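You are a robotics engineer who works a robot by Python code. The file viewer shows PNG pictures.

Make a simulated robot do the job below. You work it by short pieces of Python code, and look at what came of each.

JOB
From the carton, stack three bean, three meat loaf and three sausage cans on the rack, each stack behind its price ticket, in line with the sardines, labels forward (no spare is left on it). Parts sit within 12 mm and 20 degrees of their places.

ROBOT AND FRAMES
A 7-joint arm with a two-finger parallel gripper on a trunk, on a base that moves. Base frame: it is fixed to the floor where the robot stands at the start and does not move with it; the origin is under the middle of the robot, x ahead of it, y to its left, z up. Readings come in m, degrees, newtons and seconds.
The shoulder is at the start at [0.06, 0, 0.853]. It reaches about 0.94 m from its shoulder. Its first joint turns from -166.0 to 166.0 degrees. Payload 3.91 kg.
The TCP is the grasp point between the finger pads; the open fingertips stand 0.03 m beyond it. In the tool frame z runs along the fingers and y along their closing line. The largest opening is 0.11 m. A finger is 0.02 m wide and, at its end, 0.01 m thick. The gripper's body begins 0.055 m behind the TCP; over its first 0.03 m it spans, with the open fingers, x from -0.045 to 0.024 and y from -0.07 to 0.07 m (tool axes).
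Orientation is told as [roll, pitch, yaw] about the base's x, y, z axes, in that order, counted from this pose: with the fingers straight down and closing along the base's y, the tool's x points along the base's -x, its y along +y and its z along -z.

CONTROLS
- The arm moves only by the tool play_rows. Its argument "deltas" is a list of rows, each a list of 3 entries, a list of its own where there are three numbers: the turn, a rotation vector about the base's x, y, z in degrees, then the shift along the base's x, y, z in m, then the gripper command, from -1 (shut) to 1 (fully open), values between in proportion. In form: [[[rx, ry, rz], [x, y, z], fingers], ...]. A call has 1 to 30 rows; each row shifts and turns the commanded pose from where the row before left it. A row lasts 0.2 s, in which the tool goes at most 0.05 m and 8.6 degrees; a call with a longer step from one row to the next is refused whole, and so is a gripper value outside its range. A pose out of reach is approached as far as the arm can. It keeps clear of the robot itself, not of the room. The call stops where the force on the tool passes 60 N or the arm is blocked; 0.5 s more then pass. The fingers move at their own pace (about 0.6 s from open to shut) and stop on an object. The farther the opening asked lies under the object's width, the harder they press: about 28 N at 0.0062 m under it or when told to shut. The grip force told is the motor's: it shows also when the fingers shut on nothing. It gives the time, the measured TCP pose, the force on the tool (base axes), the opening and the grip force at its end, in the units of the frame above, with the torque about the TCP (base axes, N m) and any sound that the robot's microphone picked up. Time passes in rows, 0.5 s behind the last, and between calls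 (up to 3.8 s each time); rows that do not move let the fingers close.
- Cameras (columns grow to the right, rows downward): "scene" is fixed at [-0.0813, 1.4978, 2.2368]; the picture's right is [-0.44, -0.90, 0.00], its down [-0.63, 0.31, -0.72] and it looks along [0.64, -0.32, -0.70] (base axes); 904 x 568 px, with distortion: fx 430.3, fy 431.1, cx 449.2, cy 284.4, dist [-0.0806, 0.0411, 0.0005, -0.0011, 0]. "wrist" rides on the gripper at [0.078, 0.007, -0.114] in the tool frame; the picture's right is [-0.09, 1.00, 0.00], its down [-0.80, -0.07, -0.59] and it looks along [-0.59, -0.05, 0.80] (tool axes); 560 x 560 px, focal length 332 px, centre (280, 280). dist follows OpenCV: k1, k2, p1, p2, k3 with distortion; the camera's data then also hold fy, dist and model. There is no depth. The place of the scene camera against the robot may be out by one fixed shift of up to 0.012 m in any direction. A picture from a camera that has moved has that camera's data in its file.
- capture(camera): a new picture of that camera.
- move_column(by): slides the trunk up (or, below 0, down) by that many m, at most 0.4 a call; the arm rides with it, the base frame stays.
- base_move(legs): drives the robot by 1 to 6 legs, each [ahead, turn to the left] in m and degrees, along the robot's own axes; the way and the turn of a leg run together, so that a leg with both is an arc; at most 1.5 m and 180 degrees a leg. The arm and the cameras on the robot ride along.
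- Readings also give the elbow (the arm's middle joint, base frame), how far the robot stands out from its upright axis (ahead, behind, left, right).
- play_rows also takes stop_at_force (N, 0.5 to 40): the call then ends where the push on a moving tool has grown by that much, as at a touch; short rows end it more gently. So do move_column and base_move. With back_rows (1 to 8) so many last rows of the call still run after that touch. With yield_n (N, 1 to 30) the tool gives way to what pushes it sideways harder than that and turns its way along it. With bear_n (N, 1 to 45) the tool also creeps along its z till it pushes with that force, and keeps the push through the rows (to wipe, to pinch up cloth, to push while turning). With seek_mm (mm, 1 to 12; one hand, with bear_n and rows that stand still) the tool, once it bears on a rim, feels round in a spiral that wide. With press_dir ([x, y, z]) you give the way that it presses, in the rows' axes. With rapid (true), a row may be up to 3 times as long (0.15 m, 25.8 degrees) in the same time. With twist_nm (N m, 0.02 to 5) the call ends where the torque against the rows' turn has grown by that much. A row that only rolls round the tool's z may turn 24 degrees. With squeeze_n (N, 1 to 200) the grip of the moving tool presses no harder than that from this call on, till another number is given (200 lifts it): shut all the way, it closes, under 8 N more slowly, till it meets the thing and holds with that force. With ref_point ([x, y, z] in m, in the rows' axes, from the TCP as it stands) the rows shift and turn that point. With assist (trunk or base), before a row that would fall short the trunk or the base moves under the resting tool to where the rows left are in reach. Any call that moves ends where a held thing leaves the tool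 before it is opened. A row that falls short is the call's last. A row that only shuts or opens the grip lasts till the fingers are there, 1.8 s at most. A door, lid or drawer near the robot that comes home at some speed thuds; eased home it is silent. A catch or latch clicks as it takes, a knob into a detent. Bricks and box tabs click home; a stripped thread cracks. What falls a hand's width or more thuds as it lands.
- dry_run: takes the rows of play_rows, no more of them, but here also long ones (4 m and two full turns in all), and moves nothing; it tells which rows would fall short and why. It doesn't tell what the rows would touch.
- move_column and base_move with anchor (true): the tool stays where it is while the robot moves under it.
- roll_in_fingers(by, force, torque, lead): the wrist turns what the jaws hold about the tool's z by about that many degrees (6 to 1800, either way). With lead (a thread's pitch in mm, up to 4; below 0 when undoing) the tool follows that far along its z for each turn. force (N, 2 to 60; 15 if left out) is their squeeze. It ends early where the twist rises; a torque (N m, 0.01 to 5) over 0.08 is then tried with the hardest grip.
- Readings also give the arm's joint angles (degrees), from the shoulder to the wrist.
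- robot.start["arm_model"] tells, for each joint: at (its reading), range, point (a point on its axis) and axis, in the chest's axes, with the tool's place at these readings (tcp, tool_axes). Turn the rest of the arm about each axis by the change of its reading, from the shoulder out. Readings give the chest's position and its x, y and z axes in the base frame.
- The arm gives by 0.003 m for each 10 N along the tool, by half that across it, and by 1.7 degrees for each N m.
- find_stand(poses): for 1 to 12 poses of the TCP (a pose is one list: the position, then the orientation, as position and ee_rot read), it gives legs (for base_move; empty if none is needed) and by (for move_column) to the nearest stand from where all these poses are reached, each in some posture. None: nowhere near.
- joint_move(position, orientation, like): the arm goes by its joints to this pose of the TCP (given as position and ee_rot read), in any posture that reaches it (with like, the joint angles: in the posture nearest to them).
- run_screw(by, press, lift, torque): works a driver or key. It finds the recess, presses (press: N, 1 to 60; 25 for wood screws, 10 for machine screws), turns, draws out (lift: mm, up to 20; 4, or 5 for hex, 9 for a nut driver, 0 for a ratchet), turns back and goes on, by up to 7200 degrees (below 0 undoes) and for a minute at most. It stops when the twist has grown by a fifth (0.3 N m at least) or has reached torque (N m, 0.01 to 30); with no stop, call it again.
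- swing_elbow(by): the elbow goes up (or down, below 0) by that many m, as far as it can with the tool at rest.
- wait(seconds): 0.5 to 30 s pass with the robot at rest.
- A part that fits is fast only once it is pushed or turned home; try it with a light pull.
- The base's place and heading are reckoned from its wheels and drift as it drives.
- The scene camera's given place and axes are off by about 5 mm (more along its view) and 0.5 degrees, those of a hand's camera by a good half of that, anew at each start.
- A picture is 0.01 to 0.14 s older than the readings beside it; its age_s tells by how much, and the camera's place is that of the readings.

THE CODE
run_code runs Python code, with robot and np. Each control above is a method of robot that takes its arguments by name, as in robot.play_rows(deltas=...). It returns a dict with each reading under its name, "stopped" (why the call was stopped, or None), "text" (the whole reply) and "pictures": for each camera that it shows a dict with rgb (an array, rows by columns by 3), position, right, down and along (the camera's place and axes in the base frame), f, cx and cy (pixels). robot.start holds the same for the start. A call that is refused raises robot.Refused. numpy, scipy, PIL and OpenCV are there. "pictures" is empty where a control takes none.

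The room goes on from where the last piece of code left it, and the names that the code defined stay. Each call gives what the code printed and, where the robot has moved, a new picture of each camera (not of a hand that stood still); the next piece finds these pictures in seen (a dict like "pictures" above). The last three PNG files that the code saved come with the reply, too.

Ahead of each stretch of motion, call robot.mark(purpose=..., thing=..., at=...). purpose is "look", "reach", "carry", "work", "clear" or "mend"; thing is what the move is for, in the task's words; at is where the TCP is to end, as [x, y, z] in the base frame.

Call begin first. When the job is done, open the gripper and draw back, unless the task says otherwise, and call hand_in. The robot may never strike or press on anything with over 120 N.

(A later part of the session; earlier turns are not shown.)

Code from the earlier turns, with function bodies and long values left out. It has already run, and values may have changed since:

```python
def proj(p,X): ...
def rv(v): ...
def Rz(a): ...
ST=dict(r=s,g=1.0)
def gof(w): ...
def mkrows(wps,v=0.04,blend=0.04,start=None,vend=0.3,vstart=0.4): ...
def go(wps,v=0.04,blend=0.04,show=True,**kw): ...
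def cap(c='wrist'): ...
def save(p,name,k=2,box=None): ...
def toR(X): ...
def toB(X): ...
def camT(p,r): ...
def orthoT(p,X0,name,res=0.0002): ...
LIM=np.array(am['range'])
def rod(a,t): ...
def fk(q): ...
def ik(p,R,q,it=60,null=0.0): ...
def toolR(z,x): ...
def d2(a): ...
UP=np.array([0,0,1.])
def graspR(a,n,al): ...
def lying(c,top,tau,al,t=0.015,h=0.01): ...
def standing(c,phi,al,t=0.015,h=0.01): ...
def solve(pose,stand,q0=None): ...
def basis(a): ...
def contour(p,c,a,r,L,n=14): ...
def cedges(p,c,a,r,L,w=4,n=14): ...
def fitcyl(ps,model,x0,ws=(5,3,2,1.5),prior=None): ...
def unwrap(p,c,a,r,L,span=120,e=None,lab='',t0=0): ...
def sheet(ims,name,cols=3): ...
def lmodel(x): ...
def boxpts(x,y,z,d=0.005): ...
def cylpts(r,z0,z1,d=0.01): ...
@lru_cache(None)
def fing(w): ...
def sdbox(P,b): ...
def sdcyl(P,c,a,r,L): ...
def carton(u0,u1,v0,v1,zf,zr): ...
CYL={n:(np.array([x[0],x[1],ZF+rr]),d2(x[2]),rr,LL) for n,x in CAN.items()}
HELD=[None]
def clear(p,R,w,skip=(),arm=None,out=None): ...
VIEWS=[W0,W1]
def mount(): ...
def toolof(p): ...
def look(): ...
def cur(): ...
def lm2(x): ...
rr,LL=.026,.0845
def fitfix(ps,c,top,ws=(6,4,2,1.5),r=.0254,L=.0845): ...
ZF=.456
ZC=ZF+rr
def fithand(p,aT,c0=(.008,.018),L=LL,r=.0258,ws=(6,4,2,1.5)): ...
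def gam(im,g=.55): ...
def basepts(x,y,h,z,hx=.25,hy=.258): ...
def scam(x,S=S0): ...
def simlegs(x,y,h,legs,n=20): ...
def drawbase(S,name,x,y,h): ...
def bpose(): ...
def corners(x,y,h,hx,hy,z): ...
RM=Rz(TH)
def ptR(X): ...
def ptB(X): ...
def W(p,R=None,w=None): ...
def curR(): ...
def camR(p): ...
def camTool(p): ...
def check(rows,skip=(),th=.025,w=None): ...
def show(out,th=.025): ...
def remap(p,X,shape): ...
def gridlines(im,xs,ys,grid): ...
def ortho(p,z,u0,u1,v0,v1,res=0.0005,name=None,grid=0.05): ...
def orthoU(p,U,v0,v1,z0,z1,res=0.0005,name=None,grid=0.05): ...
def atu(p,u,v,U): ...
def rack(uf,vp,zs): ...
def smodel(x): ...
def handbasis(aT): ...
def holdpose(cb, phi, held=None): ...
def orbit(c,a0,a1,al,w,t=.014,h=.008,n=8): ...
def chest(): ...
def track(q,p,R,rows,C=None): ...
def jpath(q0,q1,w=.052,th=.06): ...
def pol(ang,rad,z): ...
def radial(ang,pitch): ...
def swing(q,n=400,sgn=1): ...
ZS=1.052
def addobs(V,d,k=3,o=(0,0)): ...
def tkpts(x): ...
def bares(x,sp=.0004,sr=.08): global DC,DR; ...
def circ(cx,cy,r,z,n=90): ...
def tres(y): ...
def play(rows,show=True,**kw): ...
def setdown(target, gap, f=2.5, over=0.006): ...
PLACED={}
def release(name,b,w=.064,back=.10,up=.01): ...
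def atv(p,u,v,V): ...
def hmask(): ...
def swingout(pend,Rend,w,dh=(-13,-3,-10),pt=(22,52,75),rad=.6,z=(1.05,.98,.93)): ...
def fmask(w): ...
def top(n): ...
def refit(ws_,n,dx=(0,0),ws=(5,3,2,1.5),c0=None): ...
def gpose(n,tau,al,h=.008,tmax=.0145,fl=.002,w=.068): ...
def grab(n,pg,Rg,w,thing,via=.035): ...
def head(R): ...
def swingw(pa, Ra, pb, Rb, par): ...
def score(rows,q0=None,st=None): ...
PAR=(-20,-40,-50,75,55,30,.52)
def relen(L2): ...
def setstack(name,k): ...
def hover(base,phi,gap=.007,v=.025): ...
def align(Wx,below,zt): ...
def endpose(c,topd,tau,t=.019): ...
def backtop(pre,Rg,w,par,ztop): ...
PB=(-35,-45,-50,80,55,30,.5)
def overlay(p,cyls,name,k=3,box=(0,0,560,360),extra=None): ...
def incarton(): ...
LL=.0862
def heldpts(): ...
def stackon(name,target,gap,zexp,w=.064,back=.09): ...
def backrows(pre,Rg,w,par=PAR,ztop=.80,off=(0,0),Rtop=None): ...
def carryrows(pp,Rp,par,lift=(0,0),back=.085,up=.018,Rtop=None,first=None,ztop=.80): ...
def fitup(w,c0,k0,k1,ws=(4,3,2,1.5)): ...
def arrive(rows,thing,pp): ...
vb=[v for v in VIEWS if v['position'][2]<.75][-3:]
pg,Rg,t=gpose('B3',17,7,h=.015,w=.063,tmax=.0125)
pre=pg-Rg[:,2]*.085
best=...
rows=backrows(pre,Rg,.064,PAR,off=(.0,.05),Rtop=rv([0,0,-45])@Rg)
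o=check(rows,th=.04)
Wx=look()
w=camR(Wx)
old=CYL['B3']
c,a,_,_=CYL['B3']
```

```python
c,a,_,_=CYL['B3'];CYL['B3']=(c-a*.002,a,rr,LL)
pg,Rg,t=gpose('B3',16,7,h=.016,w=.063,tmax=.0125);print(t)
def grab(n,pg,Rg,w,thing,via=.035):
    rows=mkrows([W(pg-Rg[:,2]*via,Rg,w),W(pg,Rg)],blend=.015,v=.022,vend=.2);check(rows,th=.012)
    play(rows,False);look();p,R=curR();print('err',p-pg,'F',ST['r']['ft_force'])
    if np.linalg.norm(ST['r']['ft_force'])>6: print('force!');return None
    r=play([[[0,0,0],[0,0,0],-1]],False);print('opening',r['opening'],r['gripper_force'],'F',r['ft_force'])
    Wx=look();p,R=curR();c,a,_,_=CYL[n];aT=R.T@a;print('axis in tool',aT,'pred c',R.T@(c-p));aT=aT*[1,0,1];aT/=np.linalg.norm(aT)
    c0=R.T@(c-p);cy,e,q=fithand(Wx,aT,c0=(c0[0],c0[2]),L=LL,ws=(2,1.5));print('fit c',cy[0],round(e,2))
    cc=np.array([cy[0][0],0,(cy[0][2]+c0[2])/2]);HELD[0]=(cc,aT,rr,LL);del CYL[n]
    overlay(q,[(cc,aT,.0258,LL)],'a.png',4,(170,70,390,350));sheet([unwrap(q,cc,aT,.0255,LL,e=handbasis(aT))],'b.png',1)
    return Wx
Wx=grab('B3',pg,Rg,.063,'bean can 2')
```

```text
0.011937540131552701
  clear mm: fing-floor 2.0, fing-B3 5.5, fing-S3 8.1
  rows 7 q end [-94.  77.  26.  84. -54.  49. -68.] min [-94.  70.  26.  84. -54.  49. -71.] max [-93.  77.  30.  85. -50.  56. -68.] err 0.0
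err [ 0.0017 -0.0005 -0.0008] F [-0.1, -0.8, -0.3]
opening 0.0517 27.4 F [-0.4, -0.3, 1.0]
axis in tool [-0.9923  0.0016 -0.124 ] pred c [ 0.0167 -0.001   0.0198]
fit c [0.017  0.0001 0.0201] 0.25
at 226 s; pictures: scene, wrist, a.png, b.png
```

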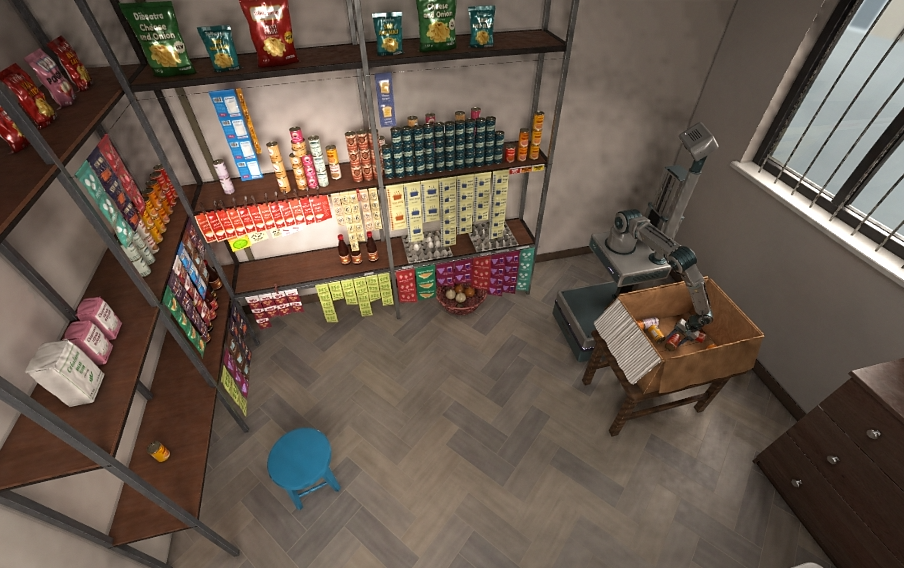

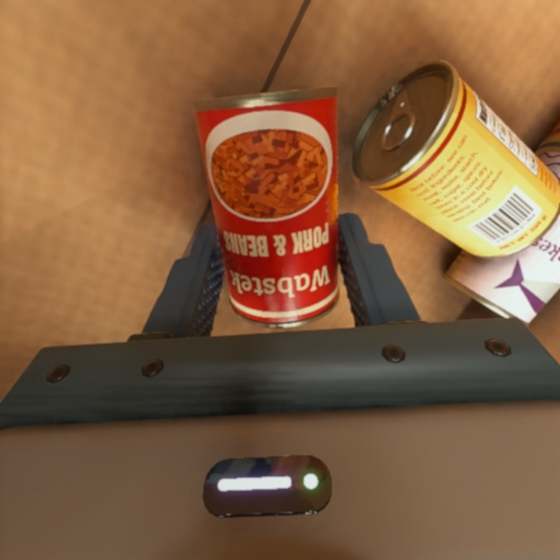

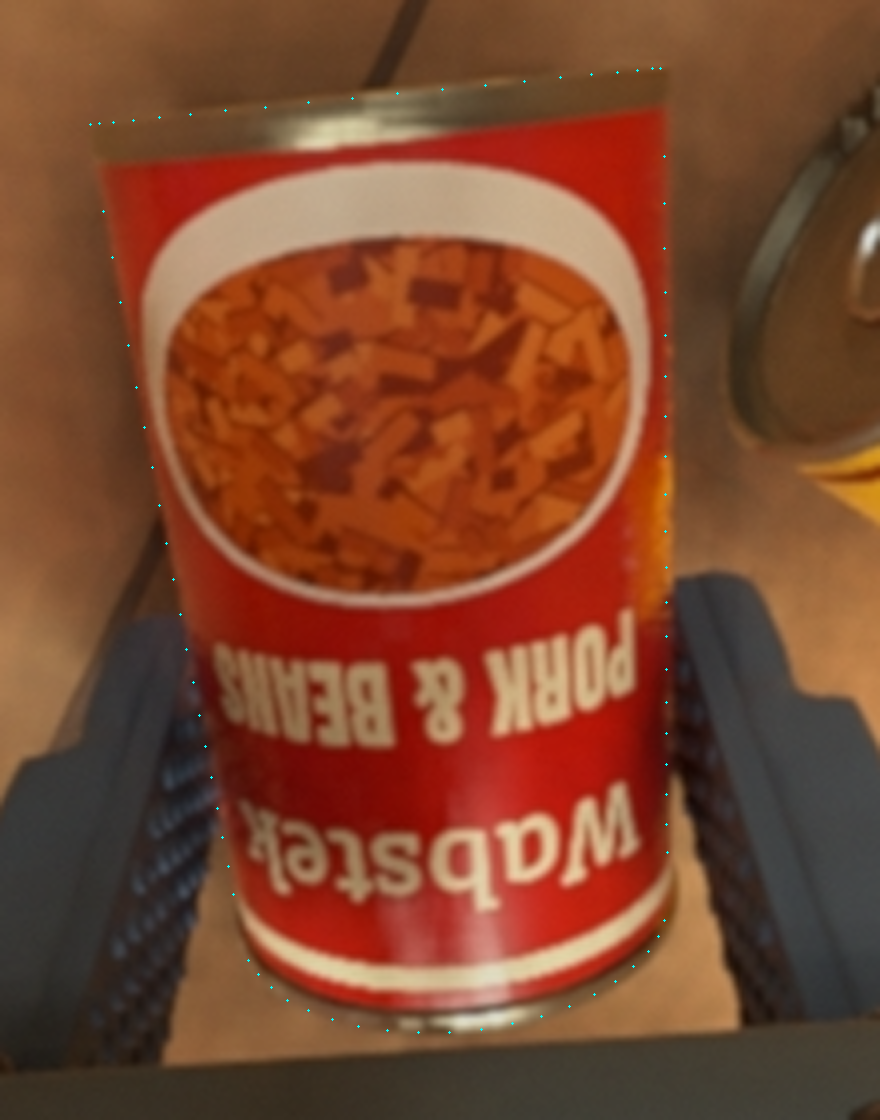

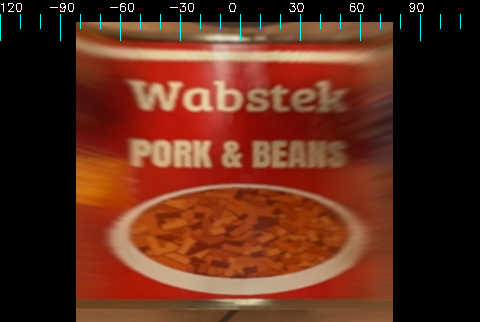

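```python
base=np.r_[1.6567,.5826,ZS+LL];phi=0
pp,Rp=holdpose(base,phi);p,R=curR();best=None
for par in (PAR,(-15,-35,-45,75,55,30,.52)):
  for rt in (-25,-45):
    rows=carryrows(pp,Rp,par,lift=(.0,.05),up=.02,Rtop=rv([0,0,rt])@R);s=score(rows);print(par,rt,s)
    if s['err']<.001 and (best is None or s['travel']+4*s['n']<best[0]):best=(s['travel']+4*s['n'],rows)
rows=best[1];o=check(rows,th=.04)
if min(o.values())>.005: Wx=arrive(rows,'bean can 2',pp)
```

```text
(-20, -40, -50, 75, 55, 30, 0.52) -25 {'n': 46, 'end': array([ -8.,  27., -49.,  79., -67.,  47.,  94.]), 'margin': 35, 'step': np.float64(3.2), 'travel': 687, 'err': np.float64(0.0)}
(-20, -40, -50, 75, 55, 30, 0.52) -45 {'n': 45, 'end': array([ -8.,  27., -49.,  79., -67.,  47.,  94.]), 'margin': 35, 'step': np.float64(3.1), 'travel': 684, 'err': np.float64(0.0)}
(-15, -35, -45, 75, 55, 30, 0.52) -25 {'n': 46, 'end': array([ -7.,  27., -47.,  79., -68.,  48.,  94.]), 'margin': 34, 'step': np.float64(3.1), 'travel': 688, 'err': np.float64(0.0)}
(-15, -35, -45, 75, 55, 30, 0.52) -45 {'n': 44, 'end': array([ -7.,  27., -47.,  79., -68.,  48.,  94.]), 'margin': 34, 'step': np.float64(3.0), 'travel': 684, 'err': np.float64(0.0)}
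  clear mm: can-floor 12.9, fing-S3 14.7, fing-floor 15.8, can-S3 19.0, can-bean can 1 38.6
  rows 44 q end [ -7.  27. -47.  79. -68.  48.  94.] min [-94.   1. -47.  79. -68.  42. -68.] max [ -7.  76.  35. 113.  -8.  68.  94.] err 0.0
{'stopped': None, 'time': 236.1, 'position': [1.6506, 0.2787, 1.2215], 'ee_rot': [-1.9, -82.8, -7.1], 'ft_force': [0.2, -0.3, -1.6], 'moment': [0.01, 0.05, -0.03], 'opening': 0.0517, 'gripper_force': 27.8, 'joint angles': [-7.1, 26.8, -48.3, 79.1, -67.1, 47.3, 93.0], 'elbow': [1.1832, 0.0788, 1.2564]}
[0.0172 0.0002 0.02  ] [0.017  0.     0.0199] 0.44259624242945306
at 236 s; pictures: scene, wrist, a.png
```

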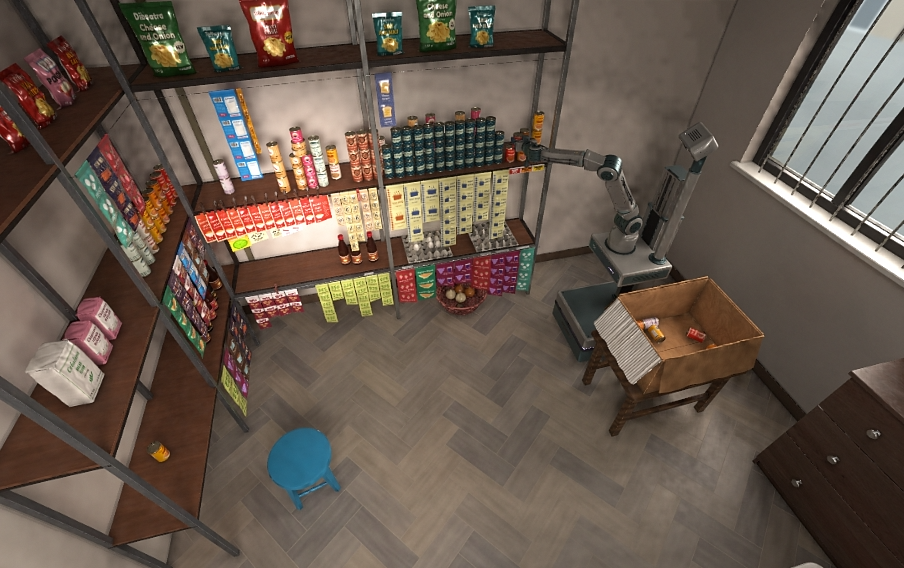

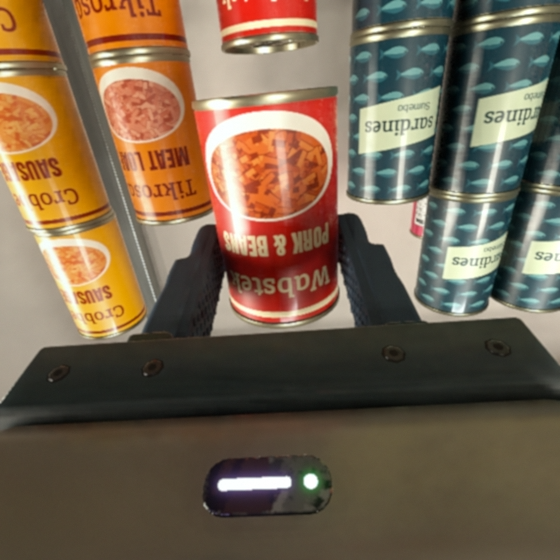

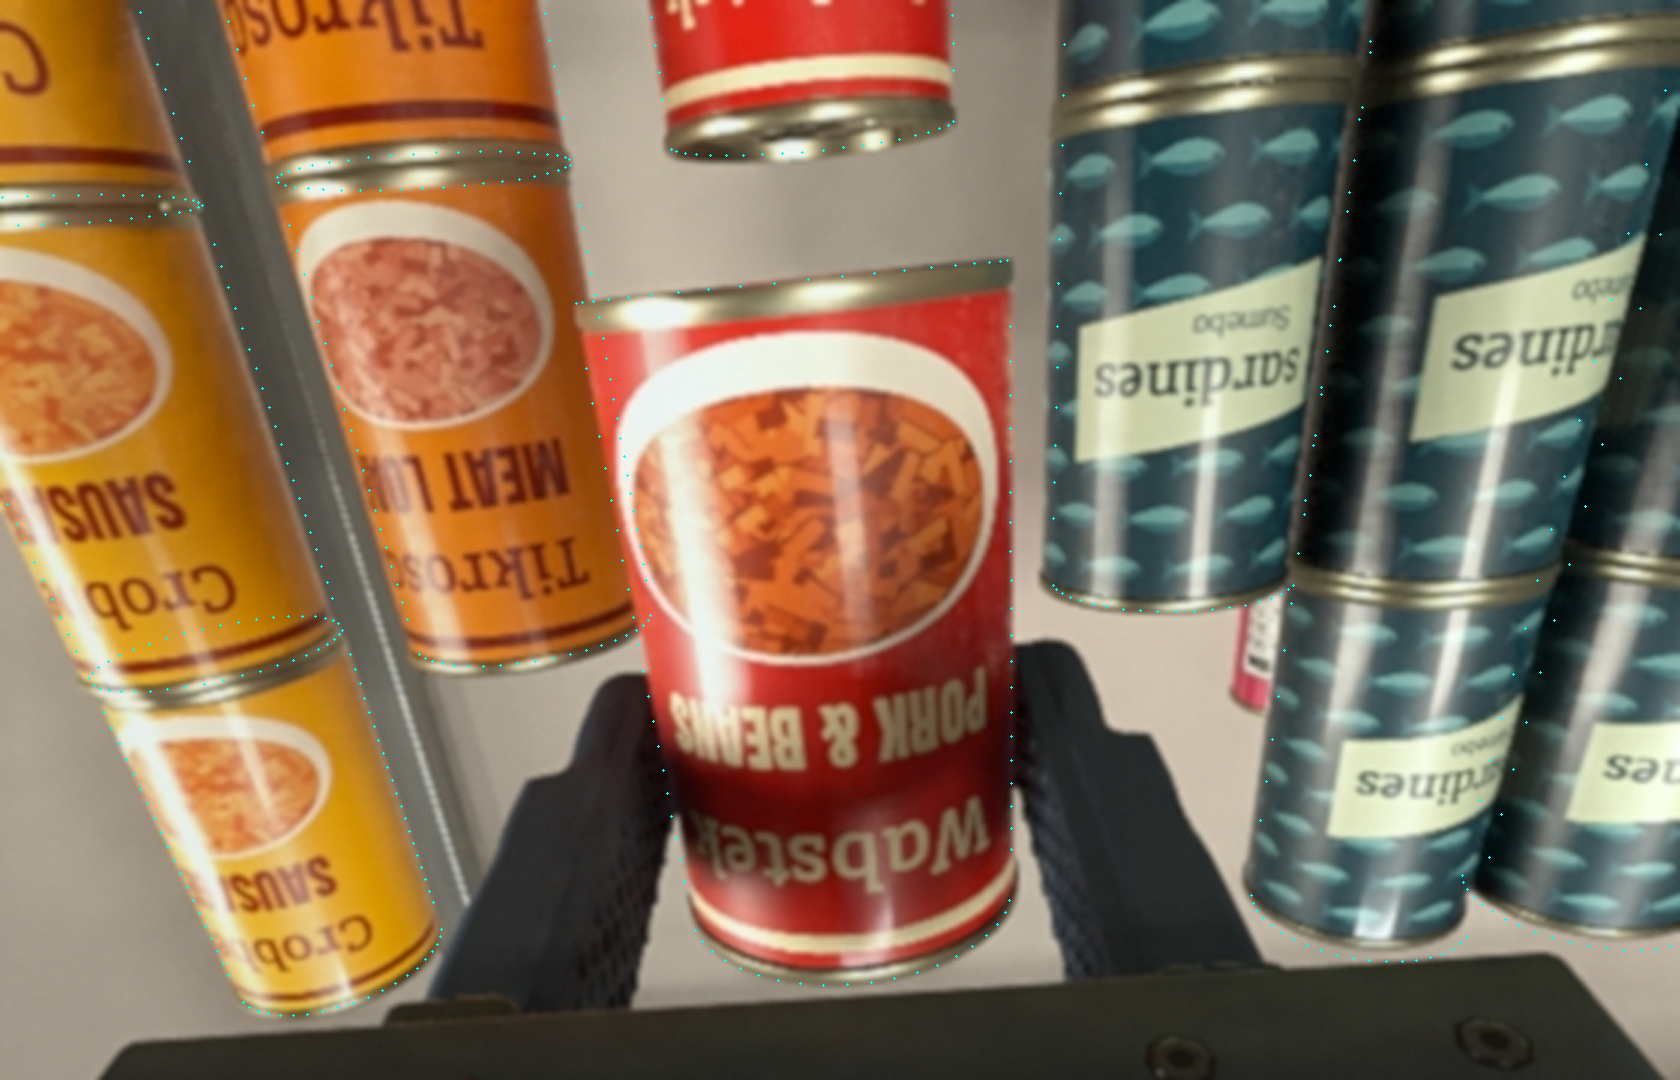

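```python
Wx=hover(base+[0,.0003,0],phi);hb,y=align(Wx,'bean can 1',ZS+LL)
```

```text
clear mm: can-bean can 1 7.0, fing-meat loaf can 2 8.4, fing-sard0 10.3
  rows 6 q end [  6.  35. -47.  70. -60.  39.  89.] min [ -6.  27. -48.  70. -67.  39.  89.] max [  6.  35. -47.  79. -60.  47.  93.] err 0.0
err [ 0.0007  0.0018 -0.004 ] F [0.1, 0.6, -3.0] rot err [ 0.2303 -0.3283 -0.1346]
held base [1.6574 0.5852 1.1412] 0.29 lower top [1.6567 0.5824 1.1382] 0.0 placed [1.6567 0.5824 1.0521]
at 238 s; pictures: scene, wrist, a.png
```

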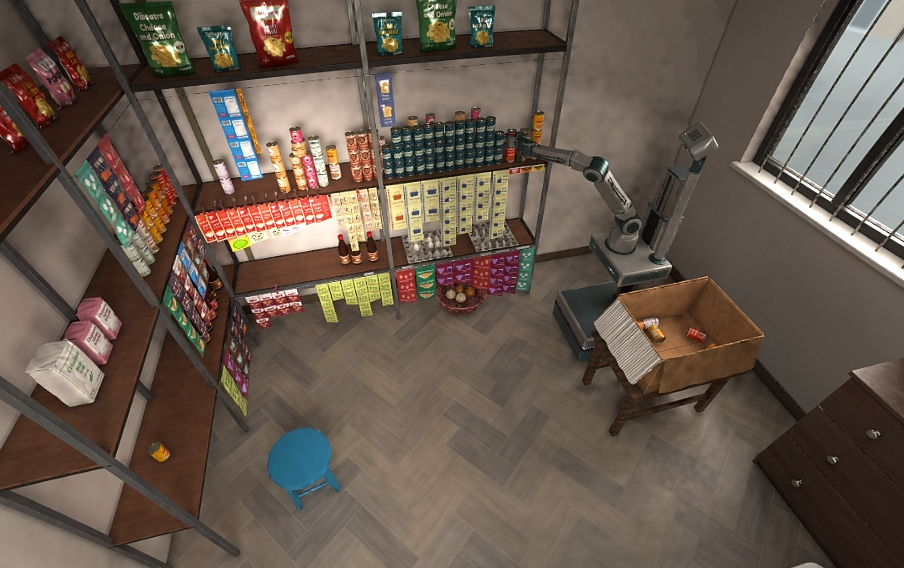

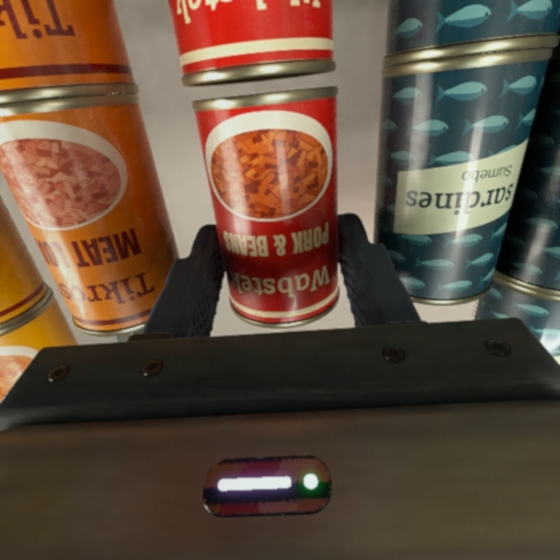

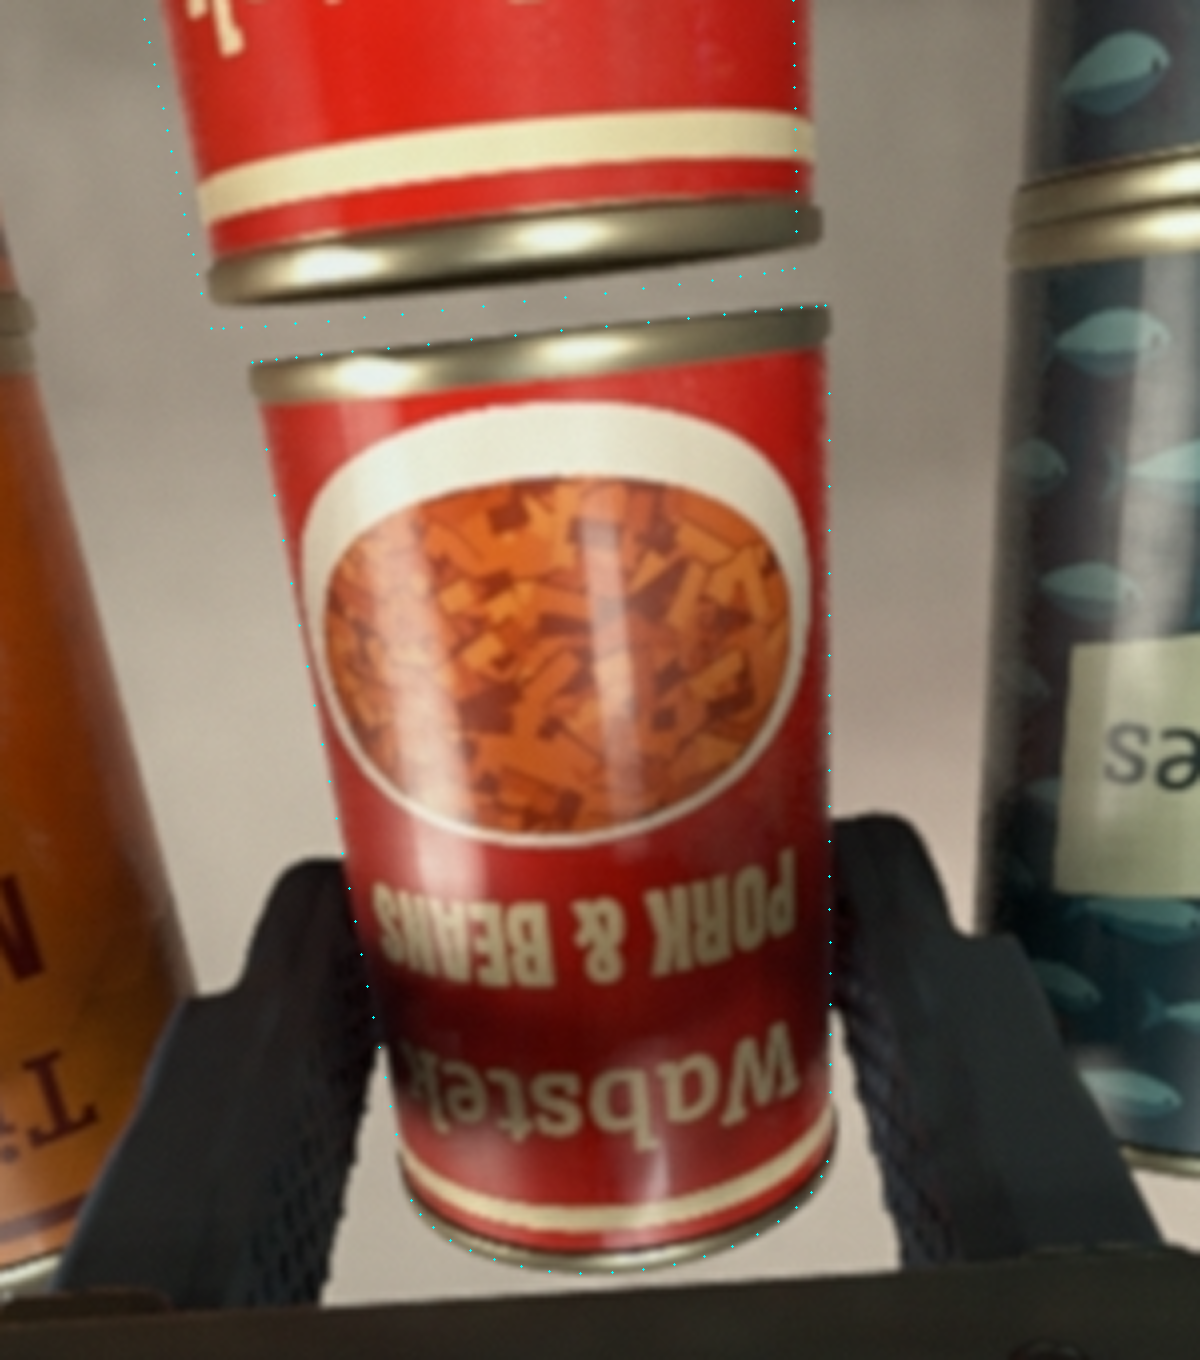

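```python
def align2(Wx,c0,zt):
    w=camR(Wx);p,R=curR();hb=p+R@(HELD[0][0]-HELD[0][1]*LL/2)
    m=lambda y:(np.array([y[0],y[1],y[2]-.016]),UP,.0258,.032)
    mk=np.ones((560,560),bool);mk[:max(3,int(proj(w,np.r_[c0[:2],zt-.028])[0][1]))]=False;w['mask']=mk
    y,e2=fitcyl([w],m,np.r_[c0[:2],zt],ws=(6,4,2.5,1.5));print('held base',hb,'lower top',y,round(e2,2))
    overlay(w,[m(y),(p+R@HELD[0][0],R@HELD[0][1],.0258,LL)],'a.png',4,(130,0,430,340));return hb,y
Wx=look();print(curR()[0],ST['r']['ft_force'])
hb,y=align2(Wx,PLACED['bean can 1'],ZS+LL)
```

```text
[1.6398 0.5847 1.2037] [0.1, 0.6, -3.0]
held base [1.6578 0.5849 1.1414] lower top [1.6583 0.5838 1.1364] 0.0
at 238 s; pictures: a.png
```

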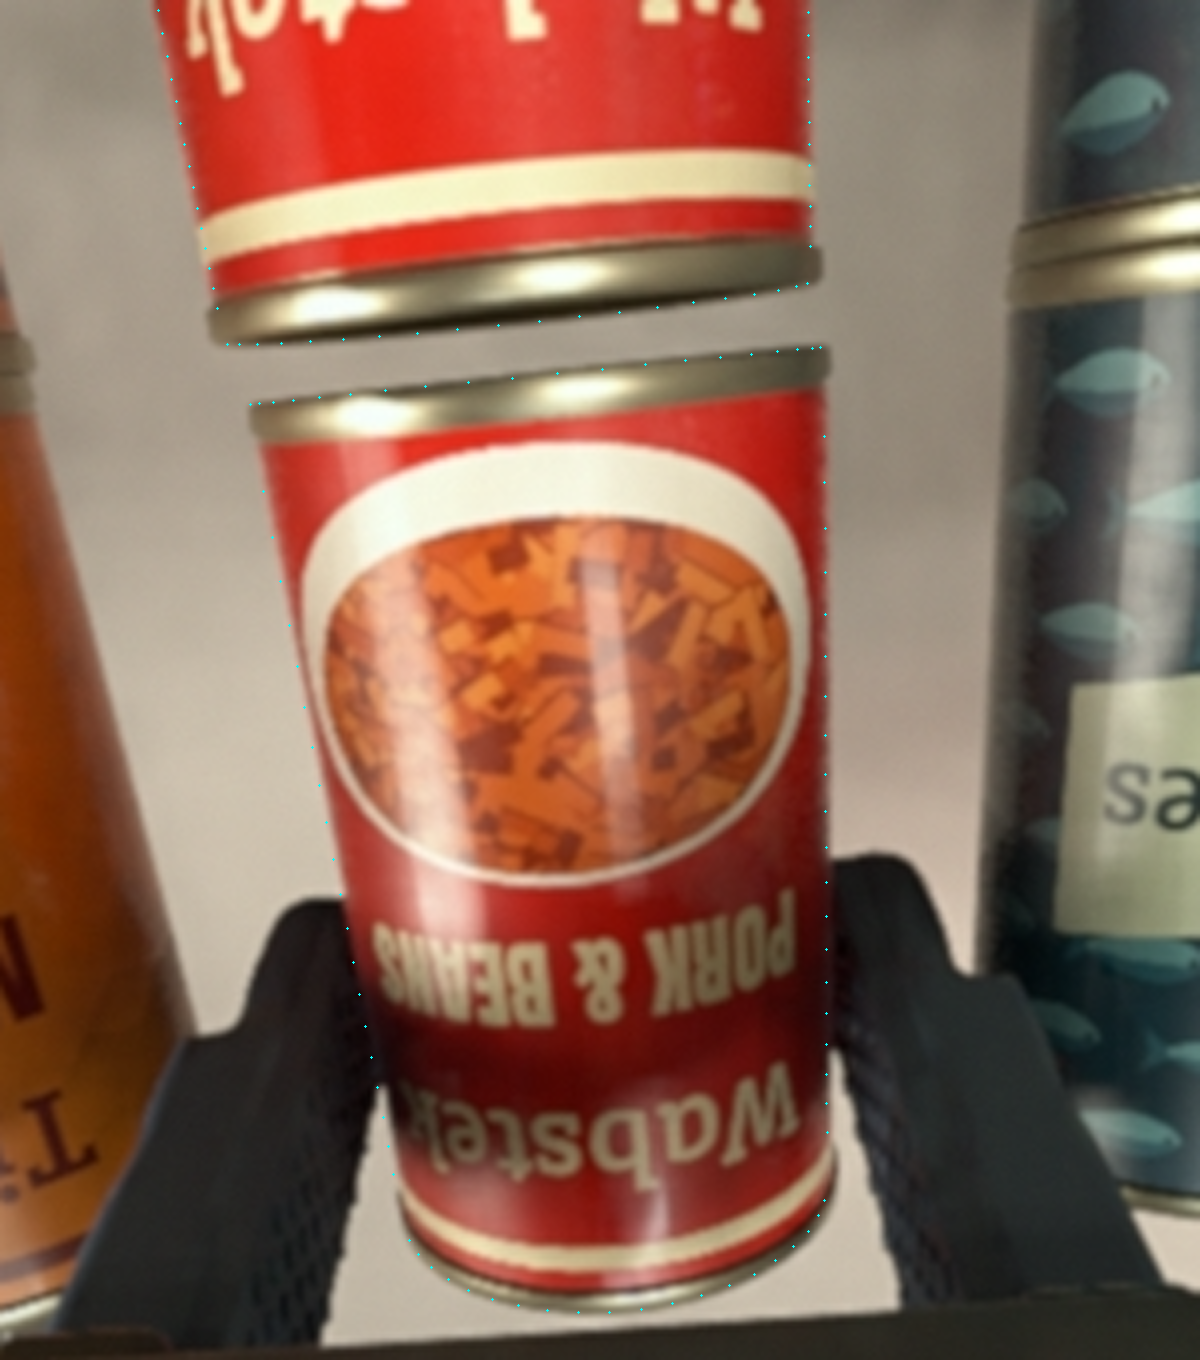

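```python
Wy=stackon('bean can 2',(1.658,.5841),.005,1.137,w=.059,back=.085)
```

```text
STOP: stopped in row 7: the force on the tool changed by as much as was asked; the commanded pose now lies on the row's line, as far along as the tool got
F [1.3, 0.2, 0.4] M [0.01, 0.02, -0.04] down 0.0021 base [1.6582 0.5825 1.1392] axis [-0.0047 -0.0026  1.    ]
  clear mm: fing-bean can 2 3.3, fing-meat loaf can 2 4.3, fing-sard0 7.4
  rows 6 q end [ -9.  28. -52.  81. -67.  46.  95.] min [ -9.  28. -52.  71. -67.  39.  91.] max [  6.  35. -46.  81. -62.  46.  95.] err 0.0
F [0.3, -0.1, 0.9] 0.0589 [-8.6, 27.8, -50.2, 80.9, -67.8, 46.3, 96.1]
at 241 s; pictures: scene, wrist, b.png, a.png
```

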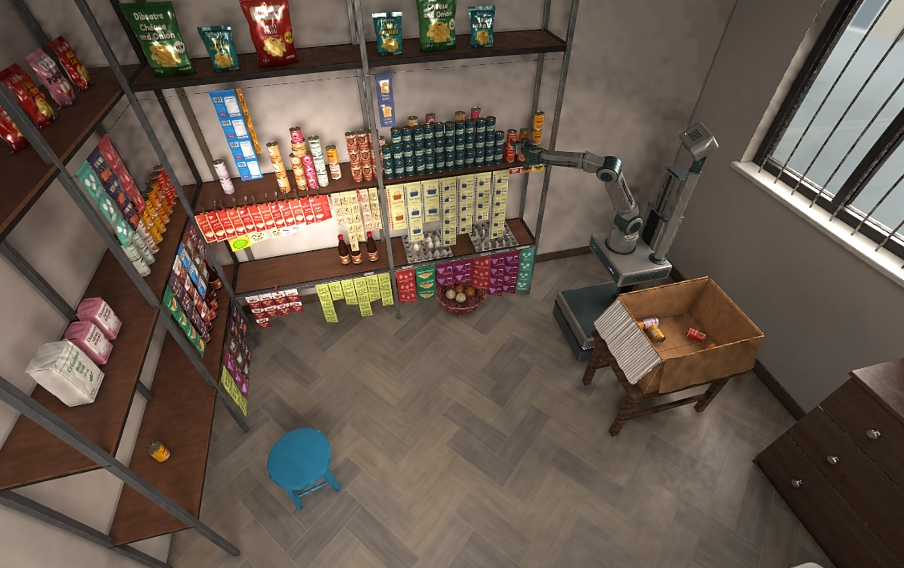

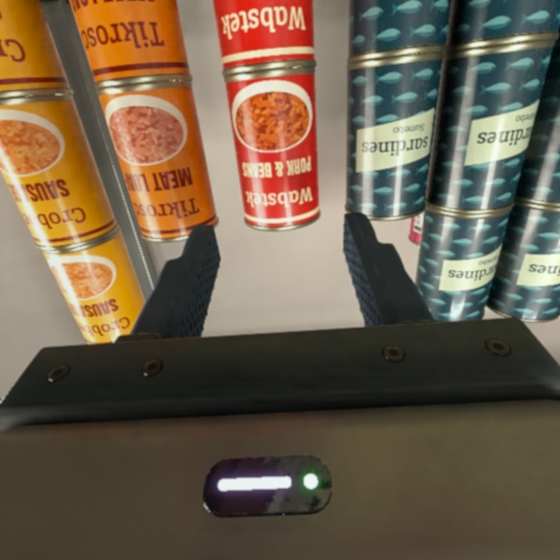

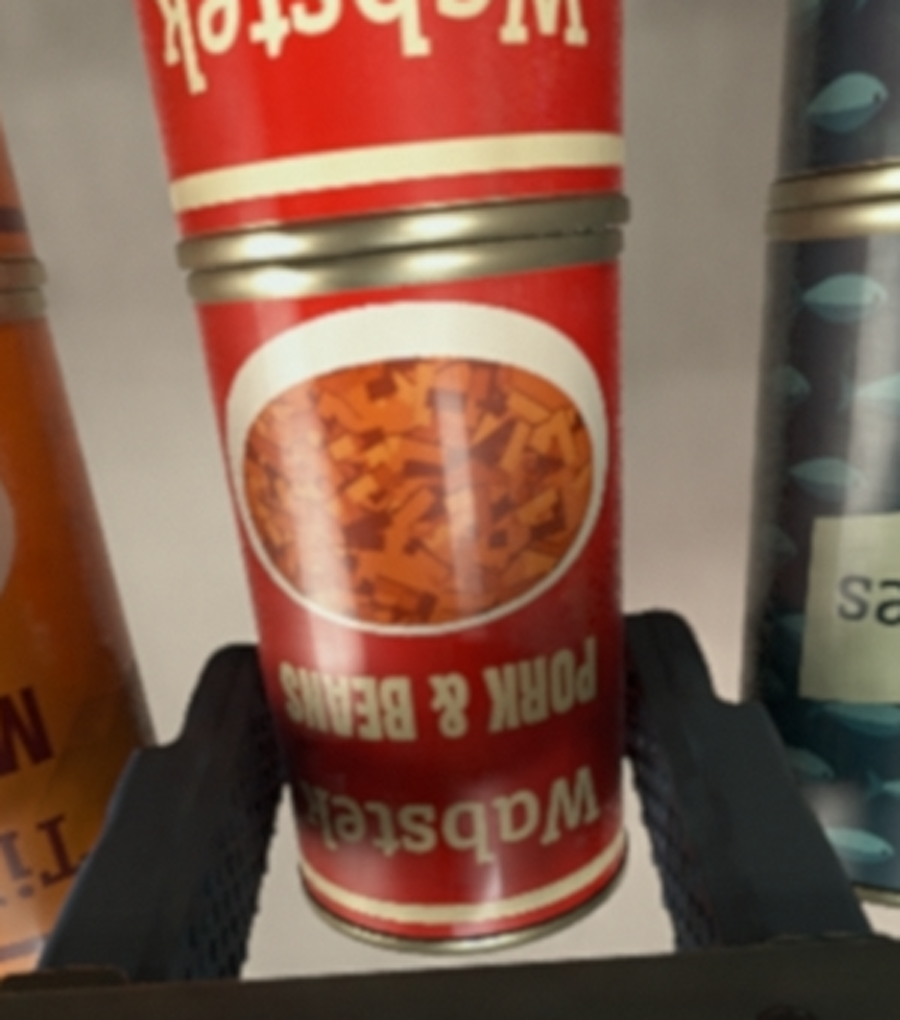

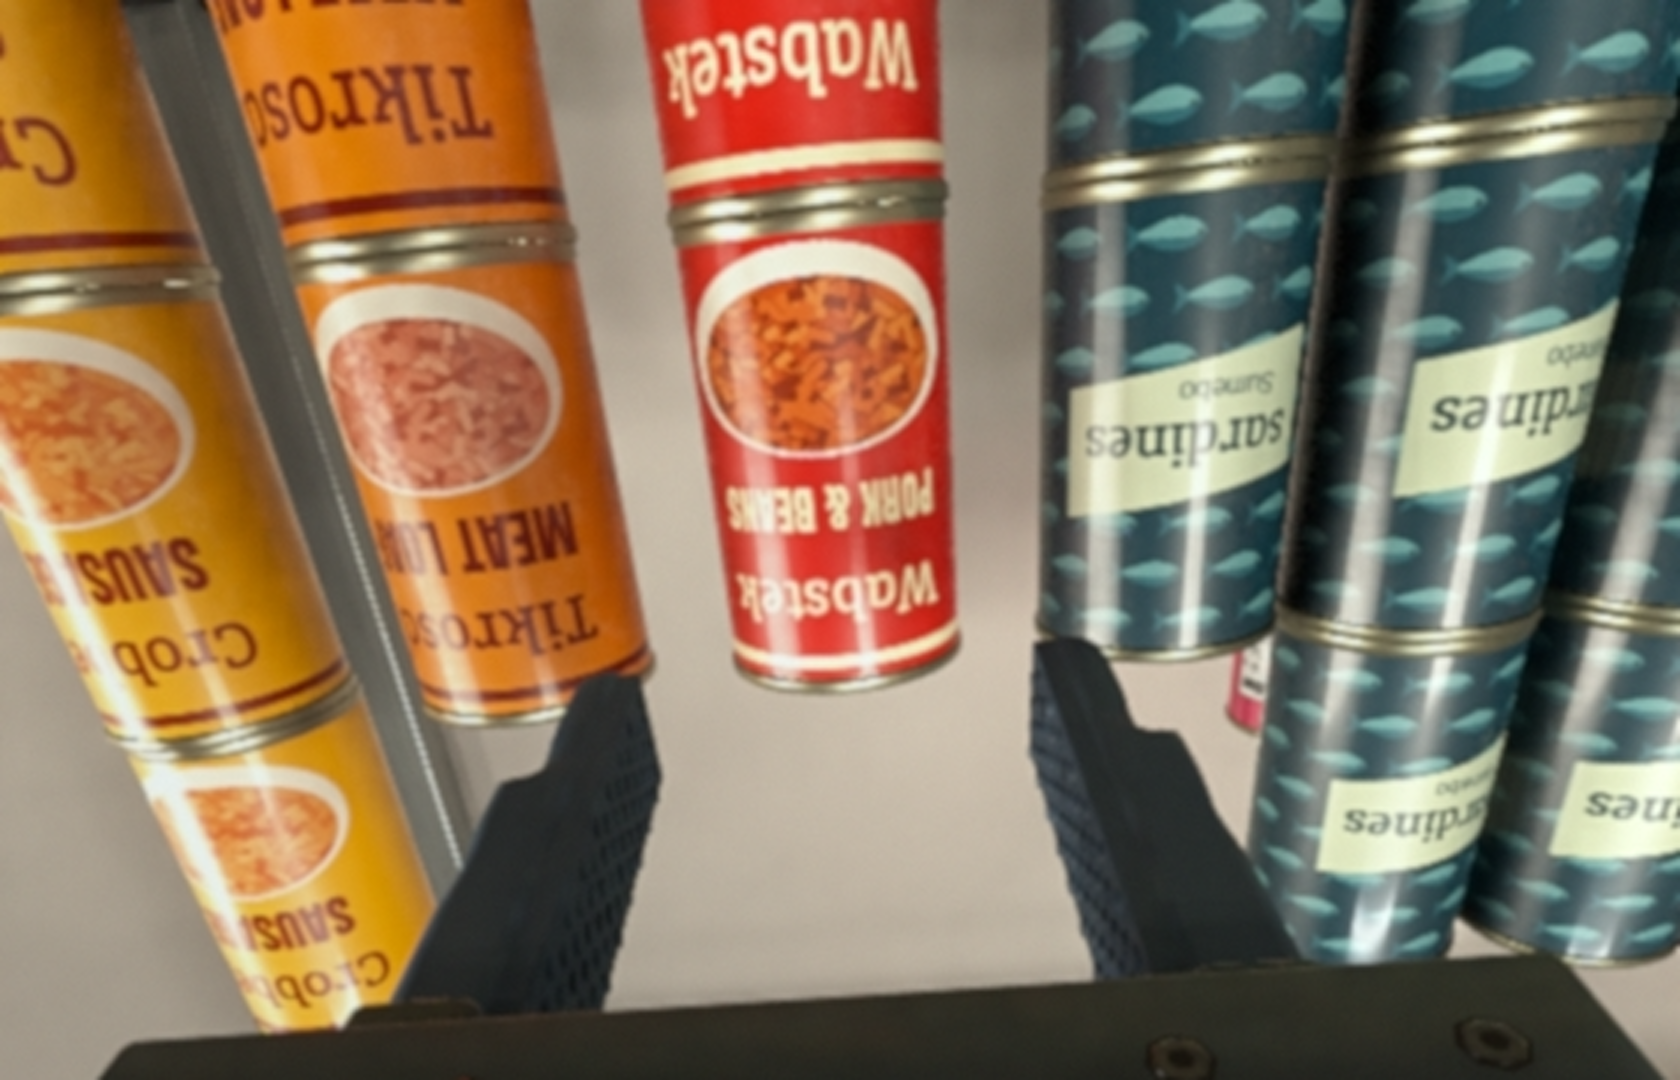

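```python
setstack('bean can 2',2)
keep=CYL.pop('M5')
res=[]
for u in np.arange(.54,.68,.02):
  for v in np.arange(.06,.22,.02):
    for tp in (165,180,195,210):
        c=np.array([u,v,ZC]);o={};p,R=endpose(c,tp,-53);clear(p,R,.102,('floor',),None,o)
        p,R=lying(c,tp,14,7,.0125,.008);clear(p,R,.07,('floor',),None,o)
        res.append((min(o.values()),u,v,tp,min(o,key=o.get)))
res.sort(key=lambda x:-x[0])
for x in res[:15]:print(np.round(x[:4],3),x[4])
for tau in (-45,-50,-53,-56,-60):
    o={};p,R=endpose((.58,.12,ZC),180,tau);clear(p,R,.102,(),None,o);print(tau,end='');show(o,.04)
CYL['M5']=keep
```

```text
[  0.031   0.56    0.08  180.   ] ('fing', 'S3')
[  0.031   0.56    0.1   180.   ] ('fing', 'sard')
[  0.029   0.56    0.06  180.   ] ('cam', 'M1')
[  0.028   0.56    0.12  180.   ] ('fing', 'sard')
[  0.028   0.56    0.14  180.   ] ('fing', 'sard')
[  0.027   0.54    0.06  195.   ] ('wrist', 'near')
[  0.026   0.56    0.16  180.   ] ('wrist', 'left')
[  0.026   0.56    0.08  165.   ] ('cam', 'pink')
[  0.026   0.56    0.1   165.   ] ('cam', 'pink')
[  0.026   0.56    0.06  165.   ] ('body', 'pink')
[  0.025   0.56    0.16  195.   ] ('body', 'S3')
[  0.024   0.58    0.14  165.   ] ('fing', 'S3')
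[  0.024   0.54    0.08  195.   ] ('fing', 'sard')
[  0.023   0.56    0.12  165.   ] ('fing', 'sard')
[  0.023   0.56    0.14  165.   ] ('fing', 'sard')
-45  clear mm: fing-floor 5.5, fing-S3 14.2, body-S3 20.4
-50  clear mm: fing-floor 6.1, fing-S3 12.2, body-S3 20.2, cam-floor 29.8
-53  clear mm: fing-floor 6.6, fing-S3 11.6, body-S3 19.3, cam-floor 22.3
-56  clear mm: fing-floor 7.1, fing-S3 11.4, cam-floor 13.4, body-S3 18.3
-60  clear mm: cam-floor 1.2, fing-floor 7.8, fing-S3 11.4, body-S3 17.6, body-floor 37.3
at 241 s; pictures: none, as the robot has not moved
```

```python
cM=CYL['M5'][0];pE,RE=endpose(cM,top('M5'),-21);preE=pE-RE[:,2]*.085
best=None
for par in (PAR,PB,(-45,-50,-50,80,55,30,.5),(-10,-30,-45,75,55,30,.52)):
  for rt in (0,25,45):
    rows=backrows(preE,RE,.104,par,off=(-.01,-.04),Rtop=rv([0,0,rt])@RE);s=score(rows);print(par,rt,s)
    if s['err']<.001 and (best is None or s['travel']+4*s['n']<best[0]):best=(s['travel']+4*s['n'],rows)
rows=best[1];o=check(rows,th=.04);qE=score(rows)['end']
cL=np.array([.565,.14,ZC]);pL,RL=endpose(cL,180,-52)
pG,RG=lying(cL,180,15,7,.0125,.008)
st=(ptB(preE),RM@RE)
seq=[W(pE,RE),W(pE+[0,-.01,.025],RE),W(pL+[0,0,.02],RL),W(pL,RL),W(pL-RL[:,2]*.05+[0,0,.02],RL),W(pG-RG[:,2]*.085,RG),W(pG,RG)]
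```

```text
(-20, -40, -50, 75, 55, 30, 0.52) 0 {'n': 31, 'end': array([-103.,   59.,  -20.,  118.,  -38.,    6.,  128.]), 'margin': 23, 'step': np.float64(8.6), 'travel': 609, 'err': np.float64(0.0)}
(-20, -40, -50, 75, 55, 30, 0.52) 25 {'n': 31, 'end': array([-104.,   59.,  -21.,  118.,  -35.,    6.,  125.]), 'margin': 19, 'step': np.float64(7.4), 'travel': 625, 'err': np.float64(0.0)}
(-20, -40, -50, 75, 55, 30, 0.52) 45 {'n': 32, 'end': array([-105.,   60.,  -22.,  118.,  -27.,    6.,  118.]), 'margin': 16, 'step': np.float64(8.5), 'travel': 645, 'err': np.float64(0.0)}
(-35, -45, -50, 80, 55, 30, 0.5) 0 {'n': 30, 'end': array([-104.,   59.,  -20.,  118.,  -37.,    6.,  127.]), 'margin': 23, 'step': np.float64(7.2), 'travel': 586, 'err': np.float64(0.0)}
(-35, -45, -50, 80, 55, 30, 0.5) 25 {'n': 30, 'end': array([-104.,   59.,  -21.,  118.,  -34.,    6.,  125.]), 'margin': 19, 'step': np.float64(6.9), 'travel': 607, 'err': np.float64(0.0)}
(-35, -45, -50, 80, 55, 30, 0.5) 45 {'n': 31, 'end': array([-105.,   60.,  -22.,  118.,  -27.,    6.,  118.]), 'margin': 16, 'step': np.float64(8.5), 'travel': 630, 'err': np.float64(0.0)}
(-45, -50, -50, 80, 55, 30, 0.5) 0 {'n': 30, 'end': array([-103.,   59.,  -20.,  118.,  -39.,    6.,  129.]), 'margin': 24, 'step': np.float64(6.2), 'travel': 567, 'err': np.float64(0.0)}
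(-45, -50, -50, 80, 55, 30, 0.5) 25 {'n': 30, 'end': array([-104.,   59.,  -20.,  118.,  -37.,    6.,  127.]), 'margin': 20, 'step': np.float64(6.6), 'travel': 588, 'err': np.float64(0.0)}
(-45, -50, -50, 80, 55, 30, 0.5) 45 {'n': 31, 'end': array([-104.,   60.,  -21.,  118.,  -30.,    6.,  121.]), 'margin': 16, 'step': np.float64(8.6), 'travel': 612, 'err': np.float64(0.0)}
(-10, -30, -45, 75, 55, 30, 0.52) 0 {'n': 31, 'end': array([-104.,   59.,  -21.,  118.,  -34.,    6.,  124.]), 'margin': 22, 'step': np.float64(10.1), 'travel': 636, 'err': np.float64(0.0)}
(-10, -30, -45, 75, 55, 30, 0.52) 25 {'n': 31, 'end': array([-104.,   60.,  -21.,  118.,  -30.,    6.,  121.]), 'margin': 19, 'step': np.float64(8.1), 'travel': 650, 'err': np.float64(0.0)}
(-10, -30, -45, 75, 55, 30, 0.52) 45 {'n': 32, 'end': array([-105.,   60.,  -22.,  118.,  -21.,    5.,  112.]), 'margin': 16, 'step': np.float64(9.1), 'travel': 667, 'err': np.float64(0.0)}
  clear mm: fing-far 31.2, body-far 37.3, body-left 38.5
  rows 30 q end [-103.   59.  -20.  118.  -39.    6.  129.] min [-103.    2.  -50.   83.  -68.    6.   58.] max [-10.  59.  -2. 123. -12.  64. 130.] err 0.0
at 241 s; pictures: none, as the robot has not moved
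```

```python
seq=[W(pE,RE),W(pE+[-.005,-.012,.025],RE),W(pL+[0,0,.02],RL),W(pL,RL),W(pL-RL[:,2]*.05+[0,0,.02],RL),W(pG-RG[:,2]*.085,RG),W(pG,RG)]
q=qE.astype(float);s0=st
for x in seq:
    rw=mkrows([x],start=s0,v=.03);s=score(rw,q,s0);print(s);q=s['end'];s0=(x[0],x[1])
print(LIM.T);print(robot.dry_run(deltas=rows[:30])['text'][:400])
```

```text
{'n': 5, 'end': array([-102.,   72.,  -22.,  110.,  -30.,    0.,  122.]), 'margin': 30, 'step': np.float64(1.7), 'travel': 43, 'err': np.float64(0.0)}
{'n': 3, 'end': array([-103.,   68.,  -22.,  112.,  -26.,    2.,  117.]), 'margin': 35, 'step': np.float64(0.8), 'travel': 16, 'err': np.float64(0.0)}
{'n': 9, 'end': array([-128.,   91.,  -35.,   70.,  -13.,   48.,  128.]), 'margin': 27, 'step': np.float64(3.6), 'travel': 165, 'err': np.float64(0.0)}
{'n': 2, 'end': array([-127.,   93.,  -35.,   67.,  -13.,   49.,  129.]), 'margin': 25, 'step': np.float64(0.9), 'travel': 6, 'err': np.float64(0.0)}
{'n': 4, 'end': array([-131.,   87.,  -34.,   71.,  -13.,   52.,  128.]), 'margin': 26, 'step': np.float64(1.1), 'travel': 17, 'err': np.float64(0.0)}
{'n': 24, 'end': array([-61.,  75.,  37.,  76., -31.,  50.,   7.]), 'margin': 32, 'step': np.float64(3.6), 'travel': 435, 'err': np.float64(0.0)}
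{'n': 5, 'end': array([-65.,  83.,  33.,  72., -32.,  44.,   6.]), 'margin': 35, 'step': np.float64(1.1), 'travel': 24, 'err': np.float64(0.0)}
[[-164.  -84. -147.    2. -164. -115. -172.]
 [ 164.  118.  147.  147.  164.  115.  172.]]
every row is in reach
at 241 s; pictures: scene, wrist
```

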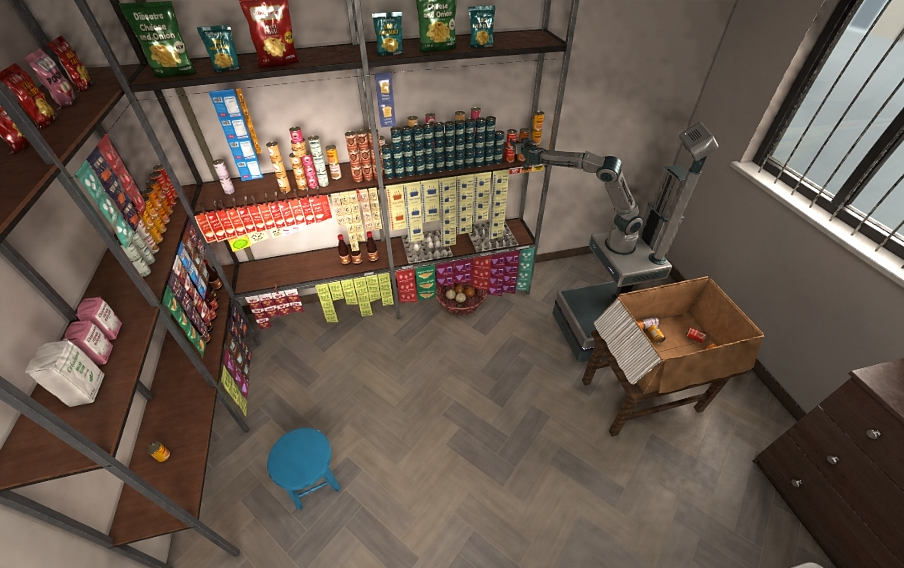

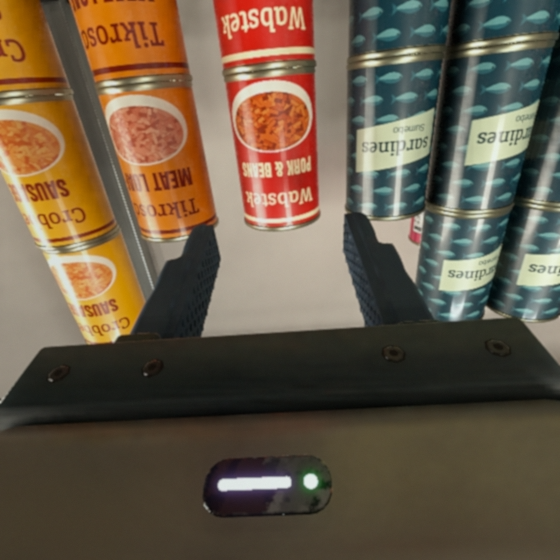

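```python
r_=ST['r'];C=np.array(r_['chest position']);A=np.array(r_['chest axes']).T
q=qE.astype(float);s0=st
for x in seq:
    rw=mkrows([x],start=s0,v=.03);qs,em=track(q,*s0,rw);o={}
    for qq in qs:
        arm=ptR(fk(qq)[2]@A.T+C);clear(np.array([1.,0,3]),np.eye(3),.06,(),arm,o)
    show(o,.09);q=qs[-1];s0=(x[0],x[1])
```

```text
clear mm: fore-far 45.9, fore-left 60.0
  clear mm: fore-far 46.9, fore-left 62.2
  clear mm: fore-far 56.2, fore-left 80.5
  clear mm: fore-far 55.6, upper-far 82.3
  clear mm: fore-far 58.3, upper-far 87.5
  clear mm: fore-left 43.4, fore-far 82.6
  clear mm: fore-left 38.7, fore-near 69.1
at 241 s; pictures: none, as the robot has not moved
```

```python
robot.mark(purpose="reach",thing="meat loaf can 3",at=ptB(pE).tolist())
r=play(rows);Wx=look();w=camR(Wx);w['mask']=fmask(.104)
old=CYL['M5'];refit([w],'M5',ws=(4,3,2,1.5));print(old[0])
ex=np.array([[u,.2968,ZF] for u in np.arange(.55,.8,.01)])
overlay(w,incarton(),'a.png',extra=ex)
c,a,_,_=CYL['M5'];sheet([unwrap(w,c,a,.0255,LL)],'b.png',1)
```

```text
{'stopped': None, 'time': 247.8, 'position': [0.7557, 0.0673, 0.5701], 'ee_rot': [-0.3, -21.0, 81.8], 'ft_force': [-0.7, 0.0, -0.7], 'moment': [0.0, -0.01, 0.01], 'opening': 0.1039, 'gripper_force': 0.1, 'joint angles': [-102.0, 59.1, -18.5, 117.2, -44.4, 7.4, 134.1], 'elbow': [0.7956, -0.1084, 1.0944]}
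M5 [   0.706     0.2691 -180.6203] 0.3
[0.7046 0.2691 0.482 ]
at 248 s; pictures: scene, wrist, a.png, b.png
```

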